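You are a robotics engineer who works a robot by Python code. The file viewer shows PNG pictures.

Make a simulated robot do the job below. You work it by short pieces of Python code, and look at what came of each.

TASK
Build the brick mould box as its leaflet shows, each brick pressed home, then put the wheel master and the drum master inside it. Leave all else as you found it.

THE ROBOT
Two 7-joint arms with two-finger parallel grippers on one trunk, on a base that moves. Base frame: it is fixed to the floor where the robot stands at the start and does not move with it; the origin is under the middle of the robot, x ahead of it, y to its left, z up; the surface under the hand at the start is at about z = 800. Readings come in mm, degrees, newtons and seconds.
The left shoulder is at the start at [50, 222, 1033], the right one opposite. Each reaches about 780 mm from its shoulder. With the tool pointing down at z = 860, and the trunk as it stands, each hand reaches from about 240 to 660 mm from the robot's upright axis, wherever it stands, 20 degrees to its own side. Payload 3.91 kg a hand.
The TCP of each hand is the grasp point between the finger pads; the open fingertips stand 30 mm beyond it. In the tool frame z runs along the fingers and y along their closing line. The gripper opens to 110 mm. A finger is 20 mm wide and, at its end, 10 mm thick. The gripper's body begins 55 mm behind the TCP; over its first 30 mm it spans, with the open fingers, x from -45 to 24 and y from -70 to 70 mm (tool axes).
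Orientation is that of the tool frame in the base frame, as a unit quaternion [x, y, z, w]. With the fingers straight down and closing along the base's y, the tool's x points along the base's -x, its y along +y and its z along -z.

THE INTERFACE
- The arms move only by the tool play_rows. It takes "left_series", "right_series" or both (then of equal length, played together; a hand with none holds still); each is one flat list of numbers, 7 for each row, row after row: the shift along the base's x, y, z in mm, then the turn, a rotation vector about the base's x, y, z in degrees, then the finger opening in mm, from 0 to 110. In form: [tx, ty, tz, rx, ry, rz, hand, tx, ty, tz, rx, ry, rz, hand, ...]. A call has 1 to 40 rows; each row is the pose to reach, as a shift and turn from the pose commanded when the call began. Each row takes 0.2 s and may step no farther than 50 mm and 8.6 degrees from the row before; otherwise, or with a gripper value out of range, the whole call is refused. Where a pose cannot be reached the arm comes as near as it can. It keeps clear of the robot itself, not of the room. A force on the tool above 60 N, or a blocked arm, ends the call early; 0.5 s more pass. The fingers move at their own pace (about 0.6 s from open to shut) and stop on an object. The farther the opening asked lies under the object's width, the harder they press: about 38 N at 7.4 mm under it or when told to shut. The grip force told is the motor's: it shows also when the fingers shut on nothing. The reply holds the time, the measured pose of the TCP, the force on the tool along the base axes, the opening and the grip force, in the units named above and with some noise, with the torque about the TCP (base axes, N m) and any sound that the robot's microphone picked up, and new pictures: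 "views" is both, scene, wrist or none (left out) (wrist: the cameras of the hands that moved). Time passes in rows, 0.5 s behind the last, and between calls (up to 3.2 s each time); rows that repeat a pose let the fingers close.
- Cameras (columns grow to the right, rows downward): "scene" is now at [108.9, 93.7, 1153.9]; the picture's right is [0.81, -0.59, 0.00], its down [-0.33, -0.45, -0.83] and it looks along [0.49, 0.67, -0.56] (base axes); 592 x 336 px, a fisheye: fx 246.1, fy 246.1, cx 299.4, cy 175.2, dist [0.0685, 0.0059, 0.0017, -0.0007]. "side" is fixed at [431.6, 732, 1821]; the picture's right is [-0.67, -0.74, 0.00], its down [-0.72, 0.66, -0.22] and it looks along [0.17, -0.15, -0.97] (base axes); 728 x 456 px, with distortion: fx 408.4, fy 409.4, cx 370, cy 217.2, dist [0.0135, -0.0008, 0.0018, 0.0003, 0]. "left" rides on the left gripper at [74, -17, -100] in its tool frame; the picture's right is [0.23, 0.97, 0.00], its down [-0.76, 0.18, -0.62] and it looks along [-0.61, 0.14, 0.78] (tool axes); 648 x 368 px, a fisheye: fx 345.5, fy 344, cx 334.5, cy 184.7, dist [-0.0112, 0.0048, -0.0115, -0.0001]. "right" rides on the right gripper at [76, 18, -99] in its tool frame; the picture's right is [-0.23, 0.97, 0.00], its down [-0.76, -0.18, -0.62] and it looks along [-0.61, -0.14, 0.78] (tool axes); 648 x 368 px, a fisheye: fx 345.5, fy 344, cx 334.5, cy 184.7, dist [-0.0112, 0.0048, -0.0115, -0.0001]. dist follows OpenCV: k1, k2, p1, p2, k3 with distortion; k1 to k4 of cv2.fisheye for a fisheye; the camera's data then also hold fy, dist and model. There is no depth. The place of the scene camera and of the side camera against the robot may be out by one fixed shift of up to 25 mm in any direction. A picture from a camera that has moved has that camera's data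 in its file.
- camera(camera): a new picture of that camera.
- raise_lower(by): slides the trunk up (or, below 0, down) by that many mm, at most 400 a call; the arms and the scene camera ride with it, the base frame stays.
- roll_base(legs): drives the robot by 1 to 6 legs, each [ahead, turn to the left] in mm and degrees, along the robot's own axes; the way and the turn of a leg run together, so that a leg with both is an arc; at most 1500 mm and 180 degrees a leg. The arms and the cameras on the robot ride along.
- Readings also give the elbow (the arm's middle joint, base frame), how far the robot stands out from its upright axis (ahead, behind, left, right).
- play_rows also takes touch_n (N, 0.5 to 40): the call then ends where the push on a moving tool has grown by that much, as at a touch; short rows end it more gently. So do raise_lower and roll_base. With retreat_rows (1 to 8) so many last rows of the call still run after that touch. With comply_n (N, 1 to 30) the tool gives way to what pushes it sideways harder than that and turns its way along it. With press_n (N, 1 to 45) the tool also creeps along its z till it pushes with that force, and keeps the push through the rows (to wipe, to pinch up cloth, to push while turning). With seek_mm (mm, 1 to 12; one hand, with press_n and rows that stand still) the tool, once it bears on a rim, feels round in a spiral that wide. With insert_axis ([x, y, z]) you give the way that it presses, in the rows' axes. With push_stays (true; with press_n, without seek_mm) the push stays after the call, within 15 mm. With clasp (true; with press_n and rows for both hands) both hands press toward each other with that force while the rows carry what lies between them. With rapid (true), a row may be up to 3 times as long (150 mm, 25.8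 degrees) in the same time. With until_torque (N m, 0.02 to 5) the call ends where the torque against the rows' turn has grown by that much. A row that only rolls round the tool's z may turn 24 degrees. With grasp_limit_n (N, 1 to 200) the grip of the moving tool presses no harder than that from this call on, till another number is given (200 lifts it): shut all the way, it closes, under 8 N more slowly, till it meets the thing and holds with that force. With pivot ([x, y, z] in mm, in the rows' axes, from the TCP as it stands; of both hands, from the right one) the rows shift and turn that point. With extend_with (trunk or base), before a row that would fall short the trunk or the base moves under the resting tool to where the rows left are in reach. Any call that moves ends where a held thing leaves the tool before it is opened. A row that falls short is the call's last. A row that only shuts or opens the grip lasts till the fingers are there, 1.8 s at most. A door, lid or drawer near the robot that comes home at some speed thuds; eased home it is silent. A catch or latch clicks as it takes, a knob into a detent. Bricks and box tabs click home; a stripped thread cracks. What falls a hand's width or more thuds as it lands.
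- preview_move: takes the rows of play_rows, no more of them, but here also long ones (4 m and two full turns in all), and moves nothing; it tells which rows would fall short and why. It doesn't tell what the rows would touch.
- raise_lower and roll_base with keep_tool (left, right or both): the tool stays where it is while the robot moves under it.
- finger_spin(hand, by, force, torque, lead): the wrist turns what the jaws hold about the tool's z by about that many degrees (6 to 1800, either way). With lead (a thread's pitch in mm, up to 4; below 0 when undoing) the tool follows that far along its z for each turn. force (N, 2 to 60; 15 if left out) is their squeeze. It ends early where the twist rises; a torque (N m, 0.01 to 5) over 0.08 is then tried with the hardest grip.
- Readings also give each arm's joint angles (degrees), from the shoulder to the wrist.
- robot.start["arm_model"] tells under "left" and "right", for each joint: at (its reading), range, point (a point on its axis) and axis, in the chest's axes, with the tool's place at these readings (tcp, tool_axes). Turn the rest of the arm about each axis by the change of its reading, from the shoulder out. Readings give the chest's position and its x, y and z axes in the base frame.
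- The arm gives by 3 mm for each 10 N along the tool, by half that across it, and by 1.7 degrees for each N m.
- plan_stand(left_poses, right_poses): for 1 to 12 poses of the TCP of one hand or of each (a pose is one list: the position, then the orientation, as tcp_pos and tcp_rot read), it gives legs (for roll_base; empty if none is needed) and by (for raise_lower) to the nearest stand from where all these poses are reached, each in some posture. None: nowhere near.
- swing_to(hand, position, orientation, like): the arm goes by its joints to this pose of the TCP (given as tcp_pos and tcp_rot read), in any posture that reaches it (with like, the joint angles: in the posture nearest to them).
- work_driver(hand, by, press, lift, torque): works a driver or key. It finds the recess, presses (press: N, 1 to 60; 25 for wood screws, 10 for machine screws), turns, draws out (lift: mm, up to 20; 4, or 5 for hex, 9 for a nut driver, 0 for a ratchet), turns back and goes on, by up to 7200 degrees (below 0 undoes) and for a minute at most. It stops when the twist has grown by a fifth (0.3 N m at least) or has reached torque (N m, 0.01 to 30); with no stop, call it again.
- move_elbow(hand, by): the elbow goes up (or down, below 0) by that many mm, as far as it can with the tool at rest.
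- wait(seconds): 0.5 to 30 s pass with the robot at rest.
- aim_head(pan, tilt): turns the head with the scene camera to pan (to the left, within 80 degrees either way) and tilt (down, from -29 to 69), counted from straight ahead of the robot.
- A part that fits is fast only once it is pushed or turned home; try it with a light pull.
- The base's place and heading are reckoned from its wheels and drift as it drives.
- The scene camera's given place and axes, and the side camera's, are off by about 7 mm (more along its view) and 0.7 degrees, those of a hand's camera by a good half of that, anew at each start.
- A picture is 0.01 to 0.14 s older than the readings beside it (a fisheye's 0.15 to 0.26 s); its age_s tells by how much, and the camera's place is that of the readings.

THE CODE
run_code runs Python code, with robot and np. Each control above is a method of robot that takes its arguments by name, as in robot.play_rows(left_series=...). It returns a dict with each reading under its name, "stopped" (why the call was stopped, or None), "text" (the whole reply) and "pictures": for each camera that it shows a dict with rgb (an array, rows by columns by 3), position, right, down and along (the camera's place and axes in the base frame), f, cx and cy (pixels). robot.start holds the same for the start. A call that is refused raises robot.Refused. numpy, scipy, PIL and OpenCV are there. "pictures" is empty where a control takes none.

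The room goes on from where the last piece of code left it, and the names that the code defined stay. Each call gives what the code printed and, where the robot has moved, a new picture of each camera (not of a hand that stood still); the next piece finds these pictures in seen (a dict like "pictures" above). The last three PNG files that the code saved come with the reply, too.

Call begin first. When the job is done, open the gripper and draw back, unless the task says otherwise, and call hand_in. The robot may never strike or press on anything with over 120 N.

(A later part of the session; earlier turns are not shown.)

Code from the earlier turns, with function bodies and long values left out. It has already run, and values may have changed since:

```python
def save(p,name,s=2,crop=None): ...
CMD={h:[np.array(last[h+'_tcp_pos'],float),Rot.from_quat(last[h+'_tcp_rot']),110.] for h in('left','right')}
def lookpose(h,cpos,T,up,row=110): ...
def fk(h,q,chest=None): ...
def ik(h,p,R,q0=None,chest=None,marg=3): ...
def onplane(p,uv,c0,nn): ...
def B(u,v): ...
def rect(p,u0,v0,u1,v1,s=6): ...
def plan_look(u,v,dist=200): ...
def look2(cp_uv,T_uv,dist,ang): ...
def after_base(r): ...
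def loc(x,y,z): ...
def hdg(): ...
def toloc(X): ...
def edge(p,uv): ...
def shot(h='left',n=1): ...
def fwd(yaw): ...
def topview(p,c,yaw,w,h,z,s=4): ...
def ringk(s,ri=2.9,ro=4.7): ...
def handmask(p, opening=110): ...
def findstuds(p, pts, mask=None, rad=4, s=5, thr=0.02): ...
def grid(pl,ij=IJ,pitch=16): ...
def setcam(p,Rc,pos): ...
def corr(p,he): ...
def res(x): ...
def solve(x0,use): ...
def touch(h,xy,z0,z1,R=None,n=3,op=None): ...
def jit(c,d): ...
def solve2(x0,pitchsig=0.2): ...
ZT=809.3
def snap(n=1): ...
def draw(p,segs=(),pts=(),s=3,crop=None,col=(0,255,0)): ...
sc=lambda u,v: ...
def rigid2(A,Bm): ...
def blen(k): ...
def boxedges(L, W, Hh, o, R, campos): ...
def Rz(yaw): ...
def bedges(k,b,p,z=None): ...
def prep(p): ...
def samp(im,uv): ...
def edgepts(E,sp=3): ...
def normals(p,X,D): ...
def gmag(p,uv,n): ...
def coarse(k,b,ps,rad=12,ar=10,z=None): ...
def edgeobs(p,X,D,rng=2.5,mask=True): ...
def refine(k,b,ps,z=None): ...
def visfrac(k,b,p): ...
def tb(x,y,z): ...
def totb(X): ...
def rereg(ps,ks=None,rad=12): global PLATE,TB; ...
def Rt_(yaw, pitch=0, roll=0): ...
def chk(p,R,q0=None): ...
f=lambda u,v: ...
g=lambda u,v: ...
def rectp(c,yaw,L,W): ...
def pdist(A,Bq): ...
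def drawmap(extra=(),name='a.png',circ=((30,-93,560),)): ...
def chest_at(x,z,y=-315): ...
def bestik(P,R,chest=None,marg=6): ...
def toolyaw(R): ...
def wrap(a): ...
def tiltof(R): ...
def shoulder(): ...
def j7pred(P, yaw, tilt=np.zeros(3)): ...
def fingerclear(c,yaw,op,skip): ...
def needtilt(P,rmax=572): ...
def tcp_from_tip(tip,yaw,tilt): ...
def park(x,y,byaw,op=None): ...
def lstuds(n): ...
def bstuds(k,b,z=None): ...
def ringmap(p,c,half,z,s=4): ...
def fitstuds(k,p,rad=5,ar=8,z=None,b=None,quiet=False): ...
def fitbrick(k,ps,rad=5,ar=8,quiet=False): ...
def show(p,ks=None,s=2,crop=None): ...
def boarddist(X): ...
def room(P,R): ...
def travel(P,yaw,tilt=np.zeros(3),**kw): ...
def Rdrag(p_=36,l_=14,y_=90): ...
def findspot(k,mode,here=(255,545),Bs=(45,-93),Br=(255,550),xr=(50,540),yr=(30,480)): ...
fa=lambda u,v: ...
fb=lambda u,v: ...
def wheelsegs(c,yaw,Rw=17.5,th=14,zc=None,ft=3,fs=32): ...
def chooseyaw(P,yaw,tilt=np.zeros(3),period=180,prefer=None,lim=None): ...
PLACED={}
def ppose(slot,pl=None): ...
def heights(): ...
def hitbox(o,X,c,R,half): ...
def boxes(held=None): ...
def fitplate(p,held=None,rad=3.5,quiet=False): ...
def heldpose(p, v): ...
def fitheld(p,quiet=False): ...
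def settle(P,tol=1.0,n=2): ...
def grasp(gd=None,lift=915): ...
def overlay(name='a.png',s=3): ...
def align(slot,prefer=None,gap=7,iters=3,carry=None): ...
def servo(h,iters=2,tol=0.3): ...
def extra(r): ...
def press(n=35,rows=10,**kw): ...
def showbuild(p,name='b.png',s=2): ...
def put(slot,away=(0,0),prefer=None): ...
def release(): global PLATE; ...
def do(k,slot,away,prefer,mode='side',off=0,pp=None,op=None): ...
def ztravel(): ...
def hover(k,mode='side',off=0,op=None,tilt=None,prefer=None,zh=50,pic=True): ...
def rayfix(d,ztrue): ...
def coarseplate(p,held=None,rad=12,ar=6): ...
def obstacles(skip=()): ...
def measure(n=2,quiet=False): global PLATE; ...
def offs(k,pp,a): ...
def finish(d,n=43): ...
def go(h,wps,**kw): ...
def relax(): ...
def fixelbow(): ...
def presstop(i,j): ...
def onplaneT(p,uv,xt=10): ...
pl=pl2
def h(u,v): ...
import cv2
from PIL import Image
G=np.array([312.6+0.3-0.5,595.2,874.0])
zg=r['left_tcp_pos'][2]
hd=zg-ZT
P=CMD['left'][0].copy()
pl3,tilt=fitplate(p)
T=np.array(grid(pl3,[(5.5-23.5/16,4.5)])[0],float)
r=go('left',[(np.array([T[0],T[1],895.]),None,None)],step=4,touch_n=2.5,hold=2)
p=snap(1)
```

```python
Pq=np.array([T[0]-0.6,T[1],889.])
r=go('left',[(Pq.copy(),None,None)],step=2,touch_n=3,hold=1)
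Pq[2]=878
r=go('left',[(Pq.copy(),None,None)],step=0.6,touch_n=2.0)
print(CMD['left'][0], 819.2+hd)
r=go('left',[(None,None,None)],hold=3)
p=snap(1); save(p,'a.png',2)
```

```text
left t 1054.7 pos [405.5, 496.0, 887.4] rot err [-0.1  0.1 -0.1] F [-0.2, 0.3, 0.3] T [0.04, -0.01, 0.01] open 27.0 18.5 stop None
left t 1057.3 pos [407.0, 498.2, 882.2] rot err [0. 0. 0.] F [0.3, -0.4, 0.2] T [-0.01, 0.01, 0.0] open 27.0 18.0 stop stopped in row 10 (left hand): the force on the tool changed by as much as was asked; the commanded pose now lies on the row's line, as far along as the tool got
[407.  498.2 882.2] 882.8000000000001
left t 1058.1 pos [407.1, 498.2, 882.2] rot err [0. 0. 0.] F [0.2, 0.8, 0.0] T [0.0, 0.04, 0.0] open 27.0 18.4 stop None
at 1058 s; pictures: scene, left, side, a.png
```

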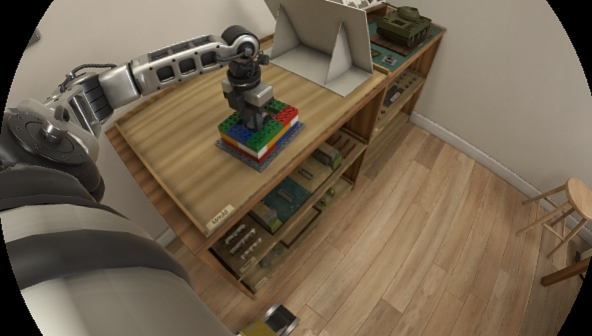

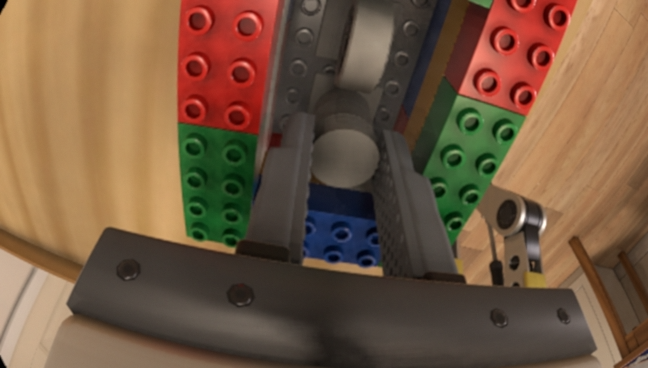

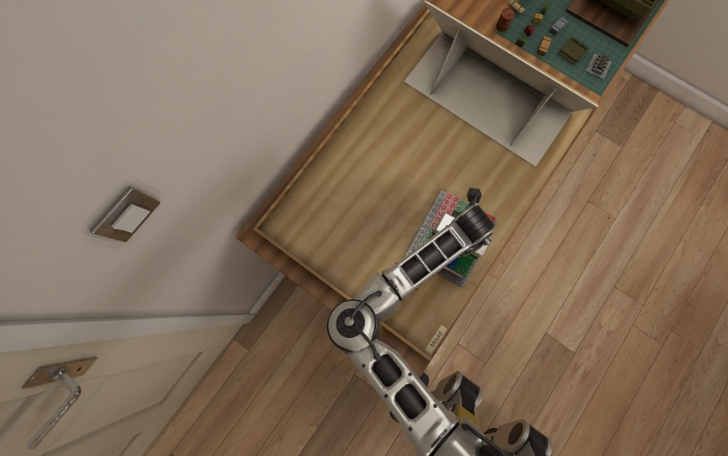

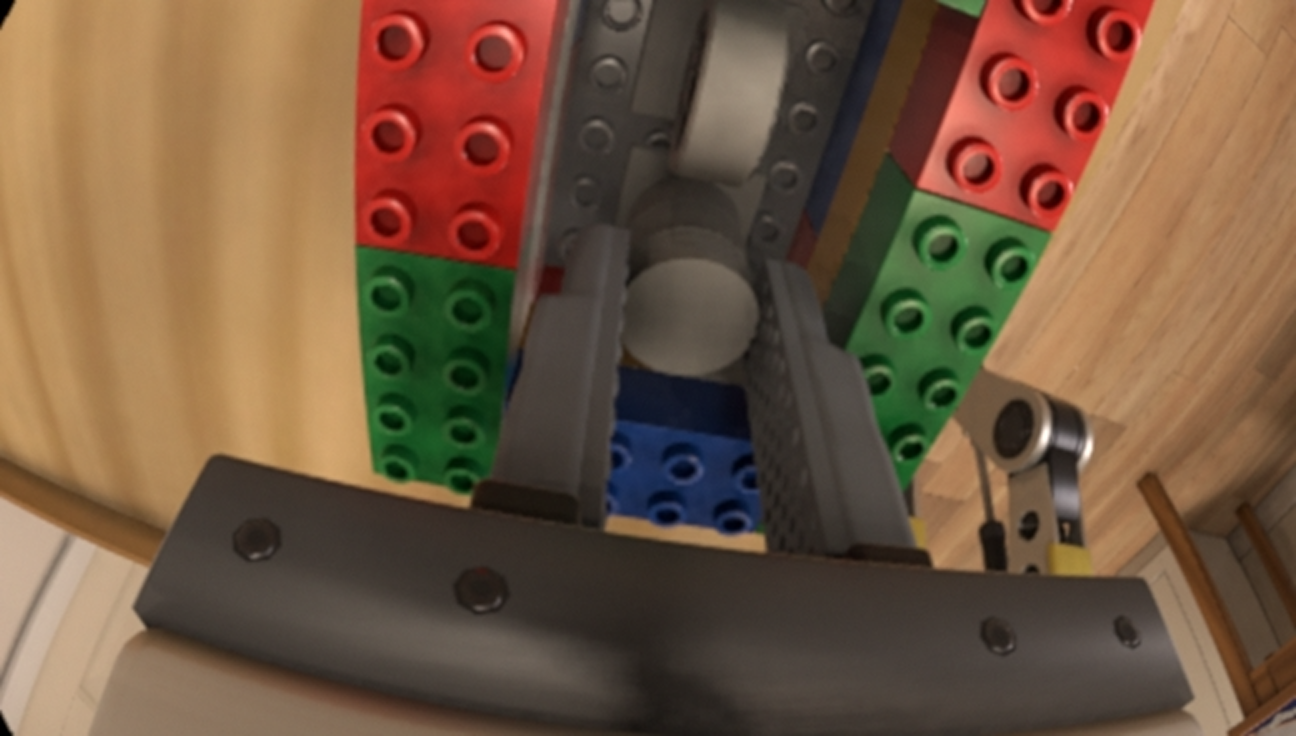

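```python
r=go('left',[(None,None,34.5)],hold=4)
p=snap(1); save(p,'a.png',2)
P1=CMD['left'][0].copy(); P1[2]=912
r=go('left',[(P1.copy(),None,None)],step=3,touch_n=3)
P1[2]=985
if not r['stopped']:
    r=go('left',[(P1.copy(),None,None)],step=12,hold=2)
extra(r)
p=snap(1); save(p,'b.png',2)
```

```text
left t 1059.5 pos [407.1, 498.2, 882.2] rot err [0. 0. 0.] F [-0.2, 0.7, -0.2] T [-0.01, 0.03, 0.0] open 34.5 0.0 stop None
left t 1061.8 pos [406.7, 497.4, 913.1] rot err [0. 0. 0.] F [0.6, 1.1, 0.2] T [-0.02, 0.02, 0.01] open 34.5 0.1 stop None
left t 1063.7 pos [406.7, 497.3, 987.0] rot err [0. 0. 0.] F [-0.6, -0.6, 0.3] T [0.02, 0.02, 0.01] open 34.5 0.2 stop None
at 1064 s; pictures: scene, left, side, a.png, b.png
```

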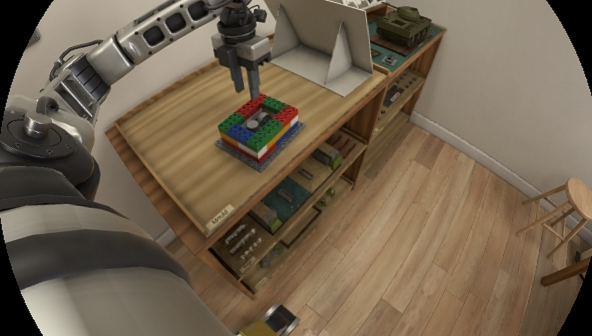

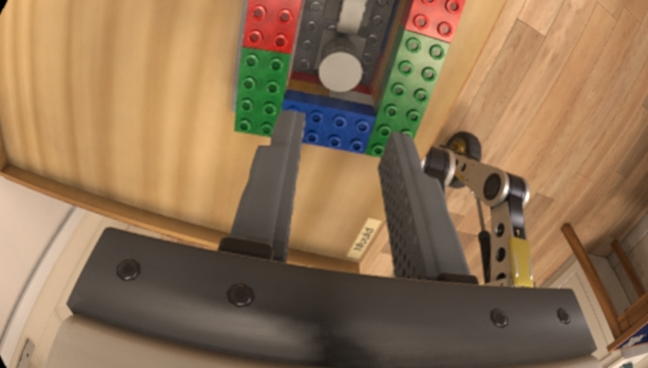

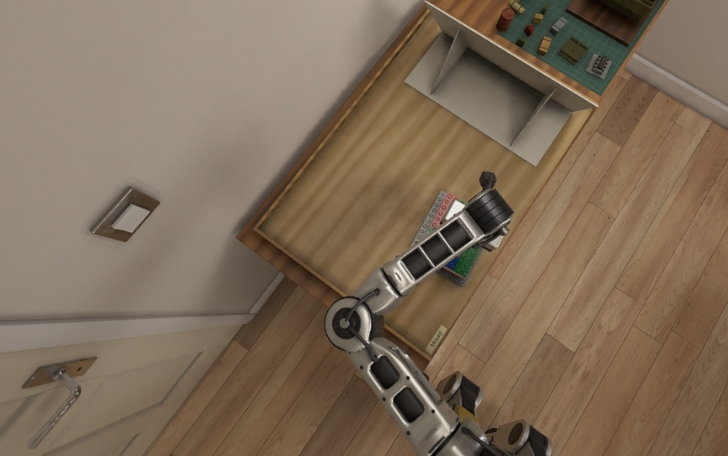

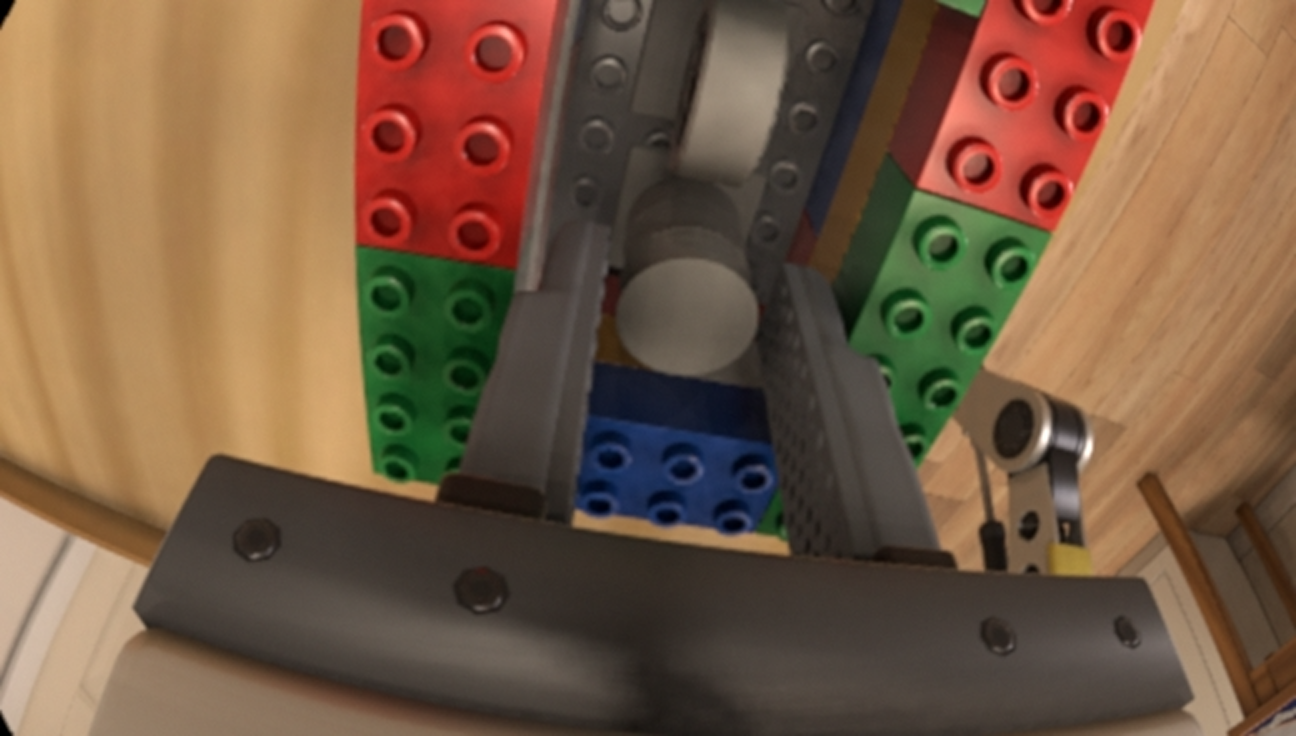

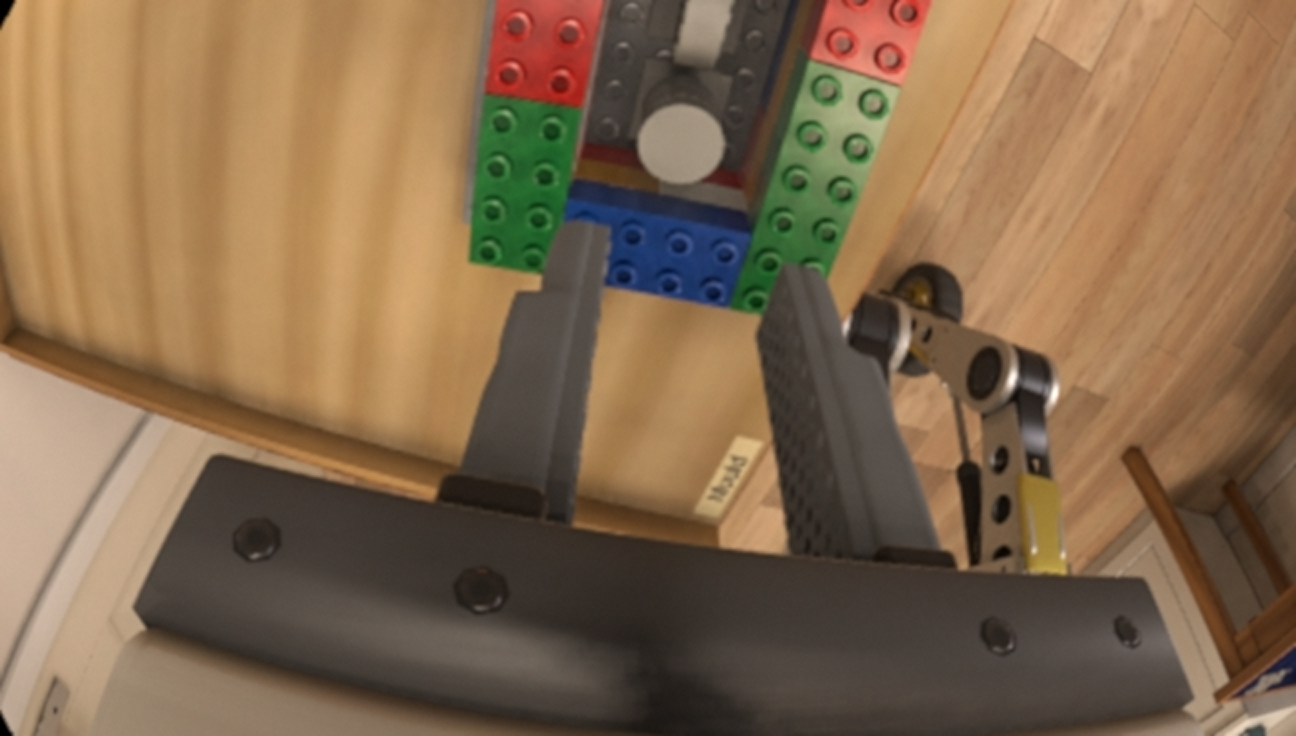

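```python
T=np.array(grid(pl3,[(5.5+55/16,4.5)])[0],float)
r=travel(np.array([T[0],T[1],1000.]),pl3[3]+180,0,op=110,hold=4)
p=snap(1); save(p,'a.png',2)
import os,time
print(os.getcwd(), sorted([(int(os.path.getmtime(f))%100000,f) for f in os.listdir('.') if f.endswith('.png')]))
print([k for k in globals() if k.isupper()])
```

```text
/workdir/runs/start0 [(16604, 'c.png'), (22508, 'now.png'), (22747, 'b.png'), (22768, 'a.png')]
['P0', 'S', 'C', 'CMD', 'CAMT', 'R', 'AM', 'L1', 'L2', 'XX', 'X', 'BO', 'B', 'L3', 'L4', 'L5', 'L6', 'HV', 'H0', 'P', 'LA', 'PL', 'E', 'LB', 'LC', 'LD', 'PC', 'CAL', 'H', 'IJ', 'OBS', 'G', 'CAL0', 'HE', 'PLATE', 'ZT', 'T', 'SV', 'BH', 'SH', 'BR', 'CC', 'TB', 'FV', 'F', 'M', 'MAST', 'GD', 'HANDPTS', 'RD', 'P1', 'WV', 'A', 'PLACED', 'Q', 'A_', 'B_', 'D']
at 1065 s; pictures: scene, left, side, a.png
```

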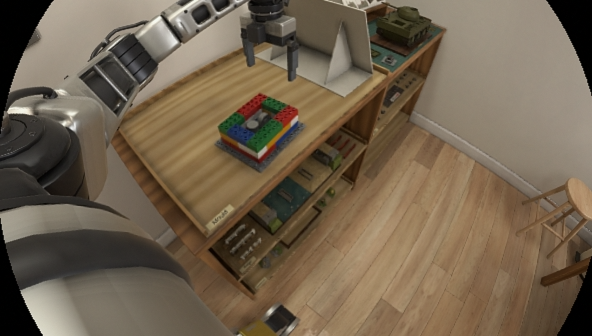

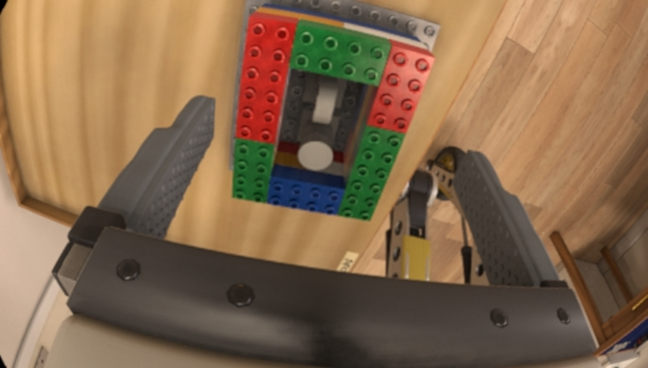

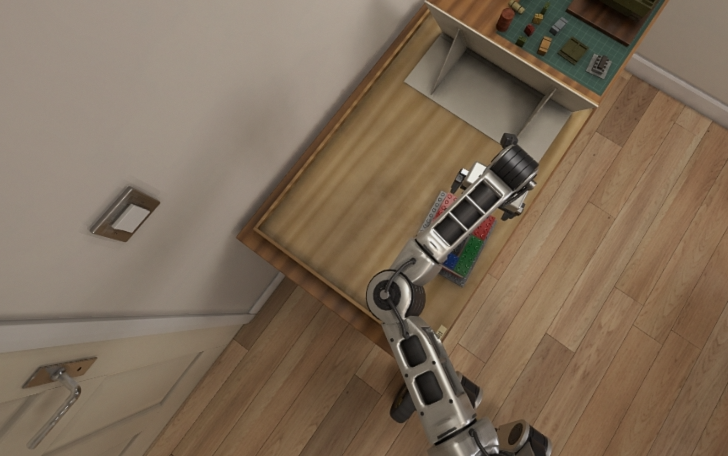

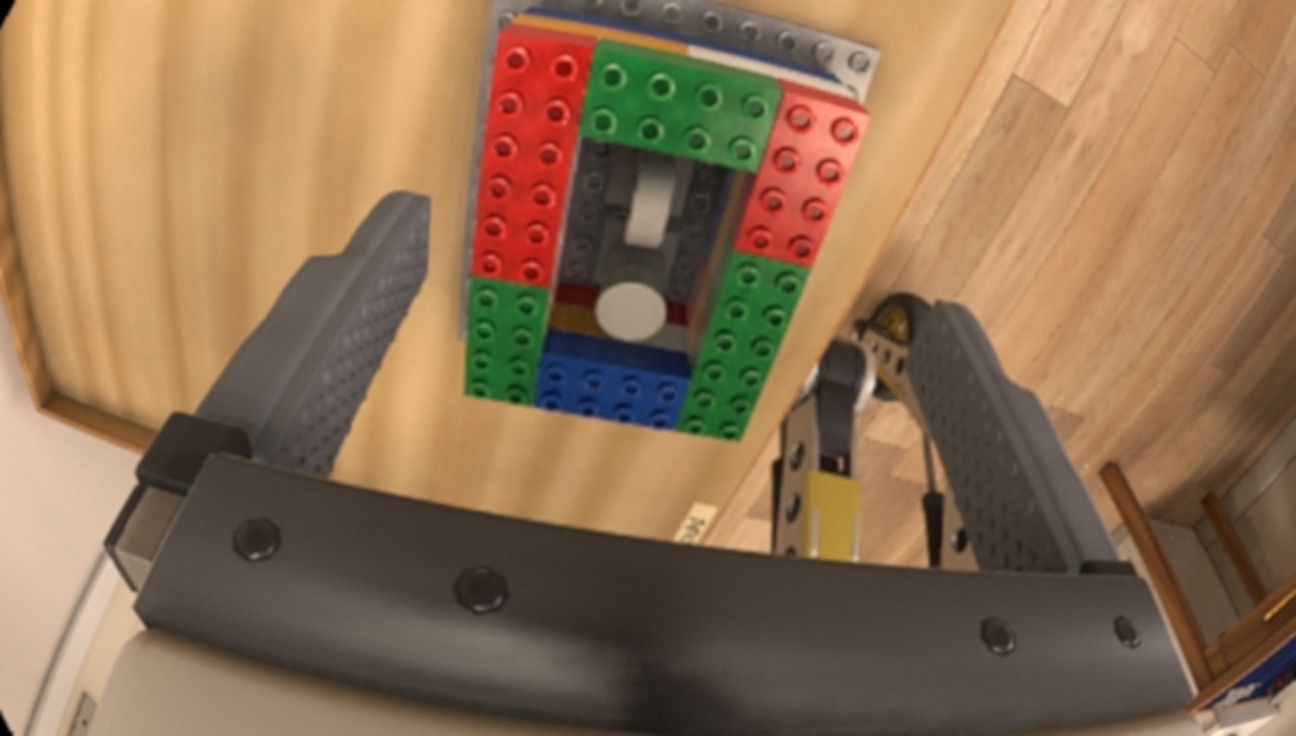

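```python
P=CMD['left'][0].copy(); P[2]=1050
r=go('left',[(P,None,None)],step=20,hold=1)
r=travel(tb(120,60,1060),toolyaw(CMD['left'][1]),0,op=110,hold=3)
print(PLACED)
for k in ['L1','L2','L3','L4','L5','L6','LA','LB','LC','LD']:
    v=globals()[k]; print(k,type(v), list(v.keys()) if isinstance(v,dict) else '')
ims=[globals()[k]['rgb'] for k in ['LA','LB','LC','LD'] if isinstance(globals()[k],dict) and 'rgb' in globals()[k]]
if len(ims)==4:
    Image.fromarray(np.vstack([np.hstack(ims[:2]),np.hstack(ims[2:])])).save('a.png')
```

```text
left t 1066.4 pos [432.9, 422.9, 1052.9] rot err [0.  0.3 0.4] F [0.1, 0.1, -0.4] T [0.02, 0.03, 0.01] open 109.9 0.1 stop None
{'R6b': (3.5, 7.5, 0, 0), 'B4a': (8.5, 7.5, 0, 0), 'R4a': (1.5, 4.5, 0, 1), 'R4b': (2.5, 1.5, 0, 0), 'B4b': (9.5, 4.5, 0, 1), 'B6': (7.5, 1.5, 0, 0), 'Y4a': (1.5, 6.5, 1, 1), 'W6': (5.5, 7.5, 1, 0), 'Y4b': (9.5, 6.5, 1, 1), 'W4b': (1.5, 2.5, 1, 1), 'Y6': (5.5, 1.5, 1, 0), 'W4a': (9.5, 2.5, 1, 1), 'G4b': (2.5, 7.5, 2, 0), 'R6a': (7.5, 7.5, 2, 0), 'B4c': (1.5, 4.5, 2, 1), 'G6': (3.5, 1.5, 2, 0), 'G4a': (9.5, 4.5, 2, 1), 'R4c': (8.5, 1.5, 2, 0)}
L1 <class 'dict'> ['position', 'right', 'down', 'along', 'f', 'cx', 'cy', 'fy', 'dist', 'model', 'age_s', 'rgb']
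L2 <class 'dict'> ['position', 'right', 'down', 'along', 'f', 'cx', 'cy', 'fy', 'dist', 'model', 'age_s', 'rgb']
L3 <class 'dict'> ['position', 'right', 'down', 'along', 'f', 'cx', 'cy', 'fy', 'dist', 'model', 'age_s', 'rgb']
L4 <class 'dict'> ['position', 'right', 'down', 'along', 'f', 'cx', 'cy', 'fy', 'dist', 'model', 'age_s', 'rgb']
L5 <class 'dict'> ['position', 'right', 'down', 'along', 'f', 'cx', 'cy', 'fy', 'dist', 'model', 'age_s', 'rgb']
L6 <class 'dict'> ['position', 'right', 'down', 'along', 'f', 'cx', 'cy', 'fy', 'dist', 'model', 'age_s', 'rgb']
LA <class 'dict'> ['position', 'right', 'down', 'along', 'f', 'cx', 'cy', 'fy', 'dist', 'model', 'age_s', 'rgb']
LB <class 'dict'> ['position', 'right', 'down', 'along', 'f', 'cx', 'cy', 'fy', 'dist', 'model', 'age_s', 'rgb']
LC <class 'dict'> ['position', 'right', 'down', 'along', 'f', 'cx', 'cy', 'fy', 'dist', 'model', 'age_s', 'rgb']
LD <class 'dict'> ['position', 'right', 'down', 'along', 'f', 'cx', 'cy', 'fy', 'dist', 'model', 'age_s', 'rgb']
at 1069 s; pictures: scene, left, side, a.png
```

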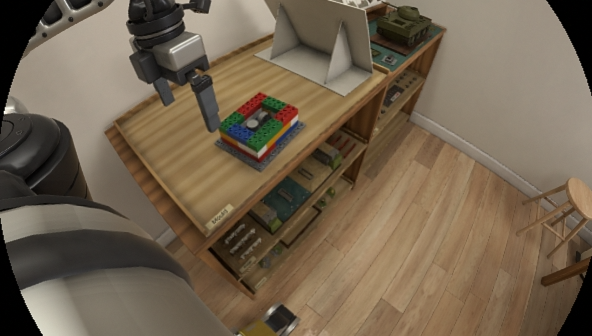

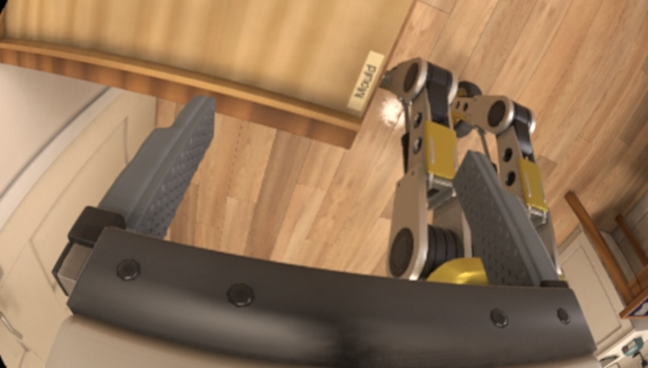

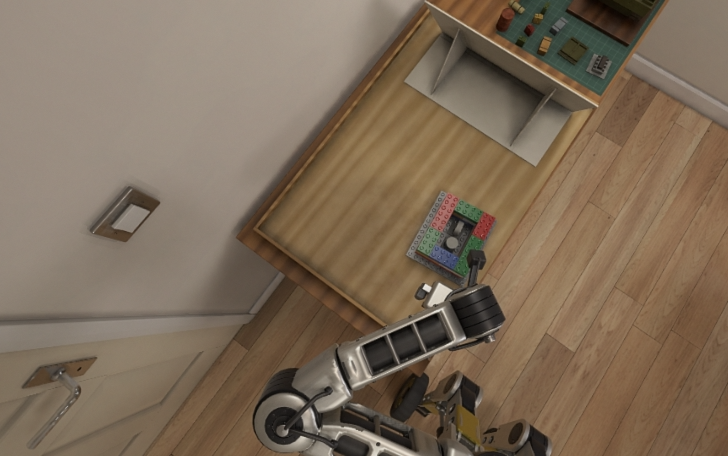

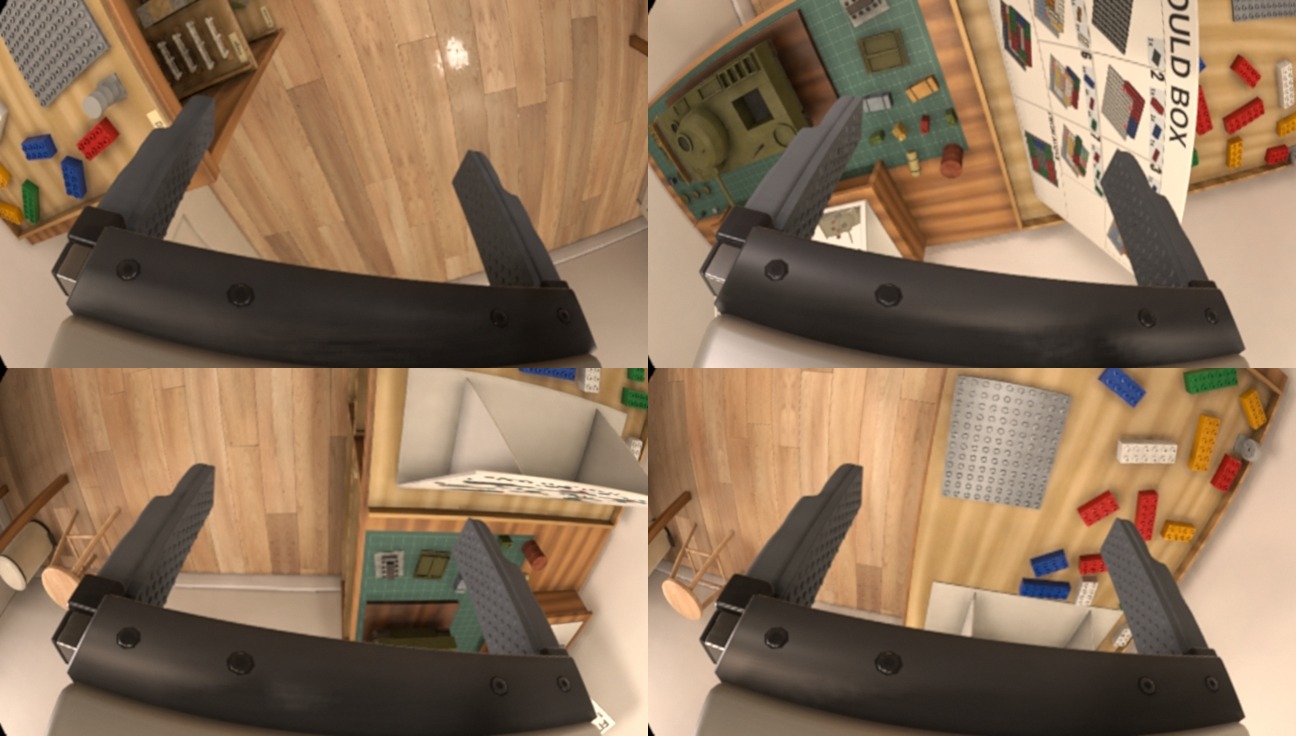

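```python
ims=[globals()[k]['rgb'] for k in ['L1','L2','L3','L4','L5','L6']]
print([i.shape for i in ims])
ims=[cv2.resize(i,(648,368)) for i in ims]
Image.fromarray(np.vstack([np.hstack(ims[:2]),np.hstack(ims[2:4]),np.hstack(ims[4:])])).save('a.png')
s0=robot.start['pictures']['side']['rgb']; s1=seen['side']['rgb']
Image.fromarray(np.hstack([s0,s1])).save('b.png')
```

```text
[(368, 648, 3), (368, 648, 3), (368, 648, 3), (368, 648, 3), (368, 648, 3), (368, 648, 3)]
at 1069 s; pictures: a.png, b.png
```

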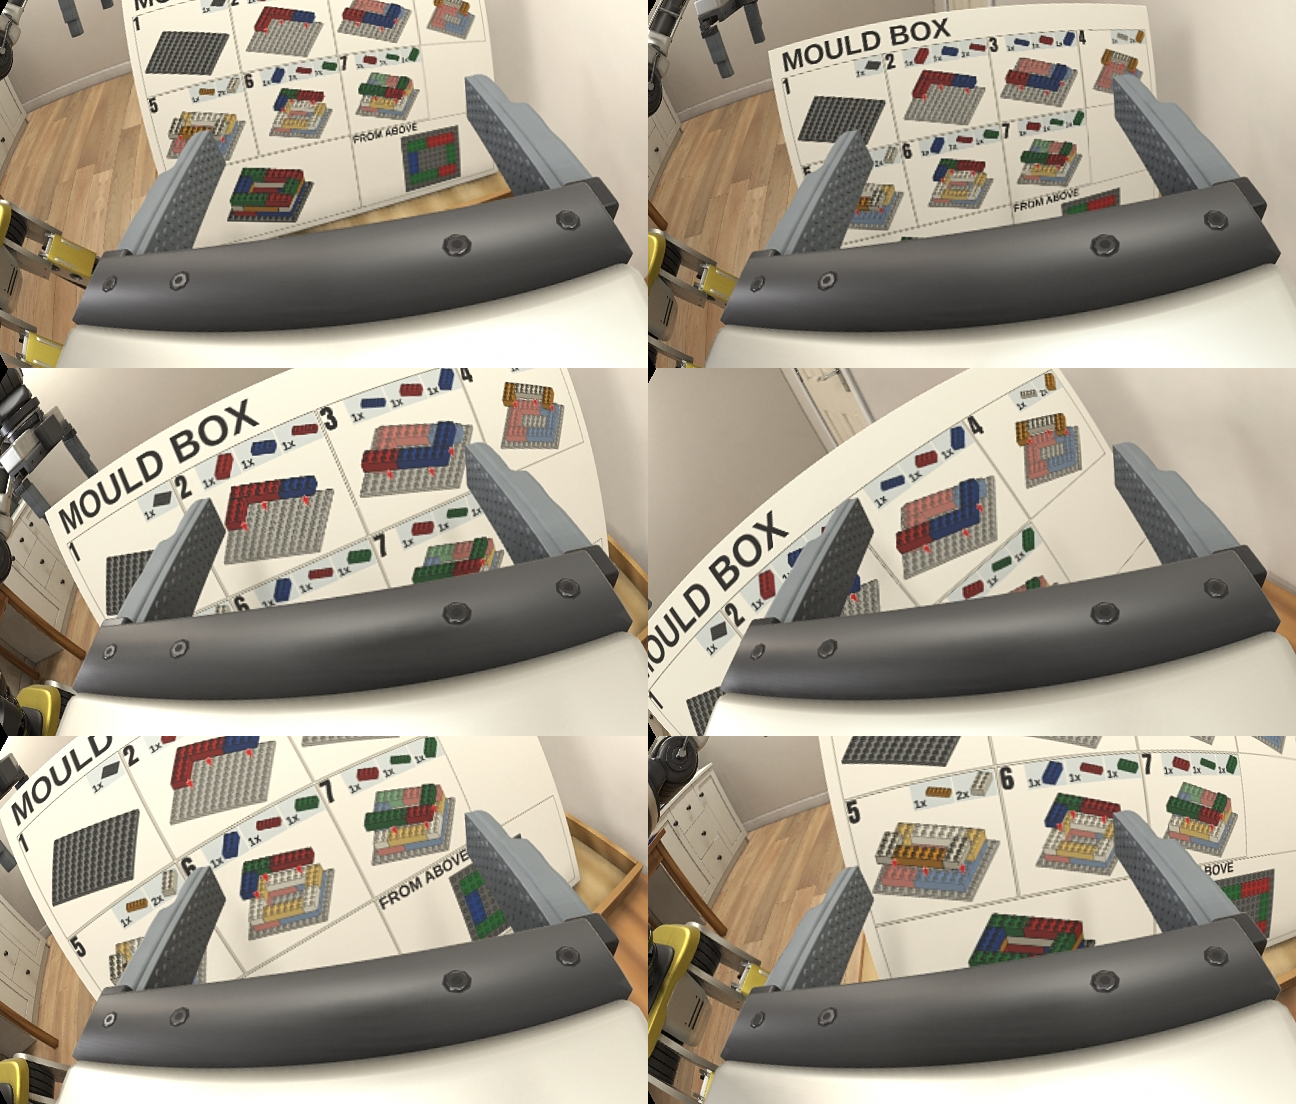

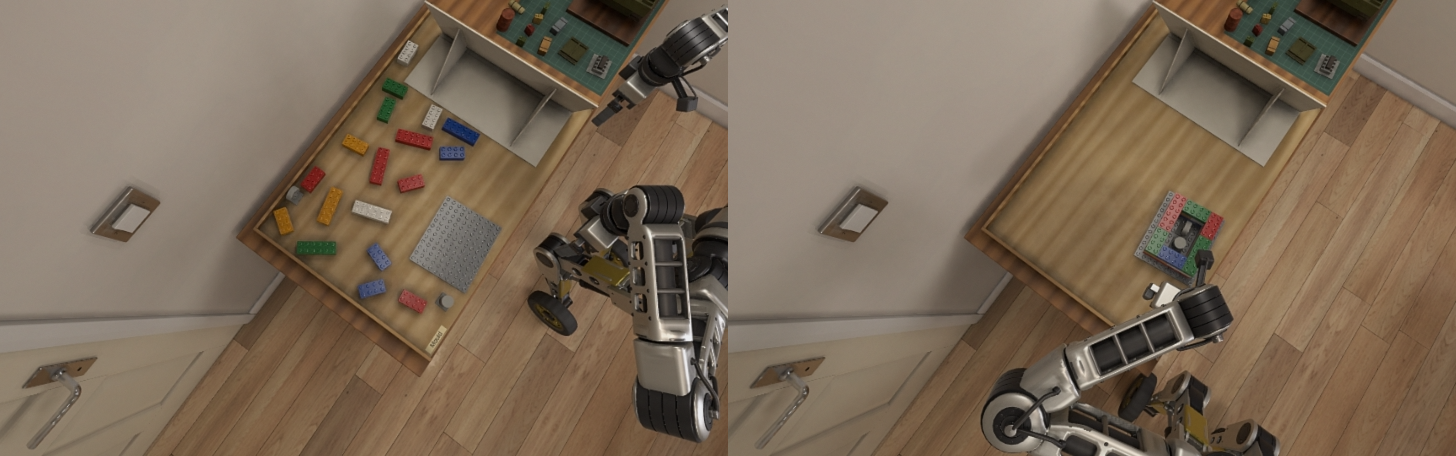

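Request:
hand_in()

```text
Handed in.
```

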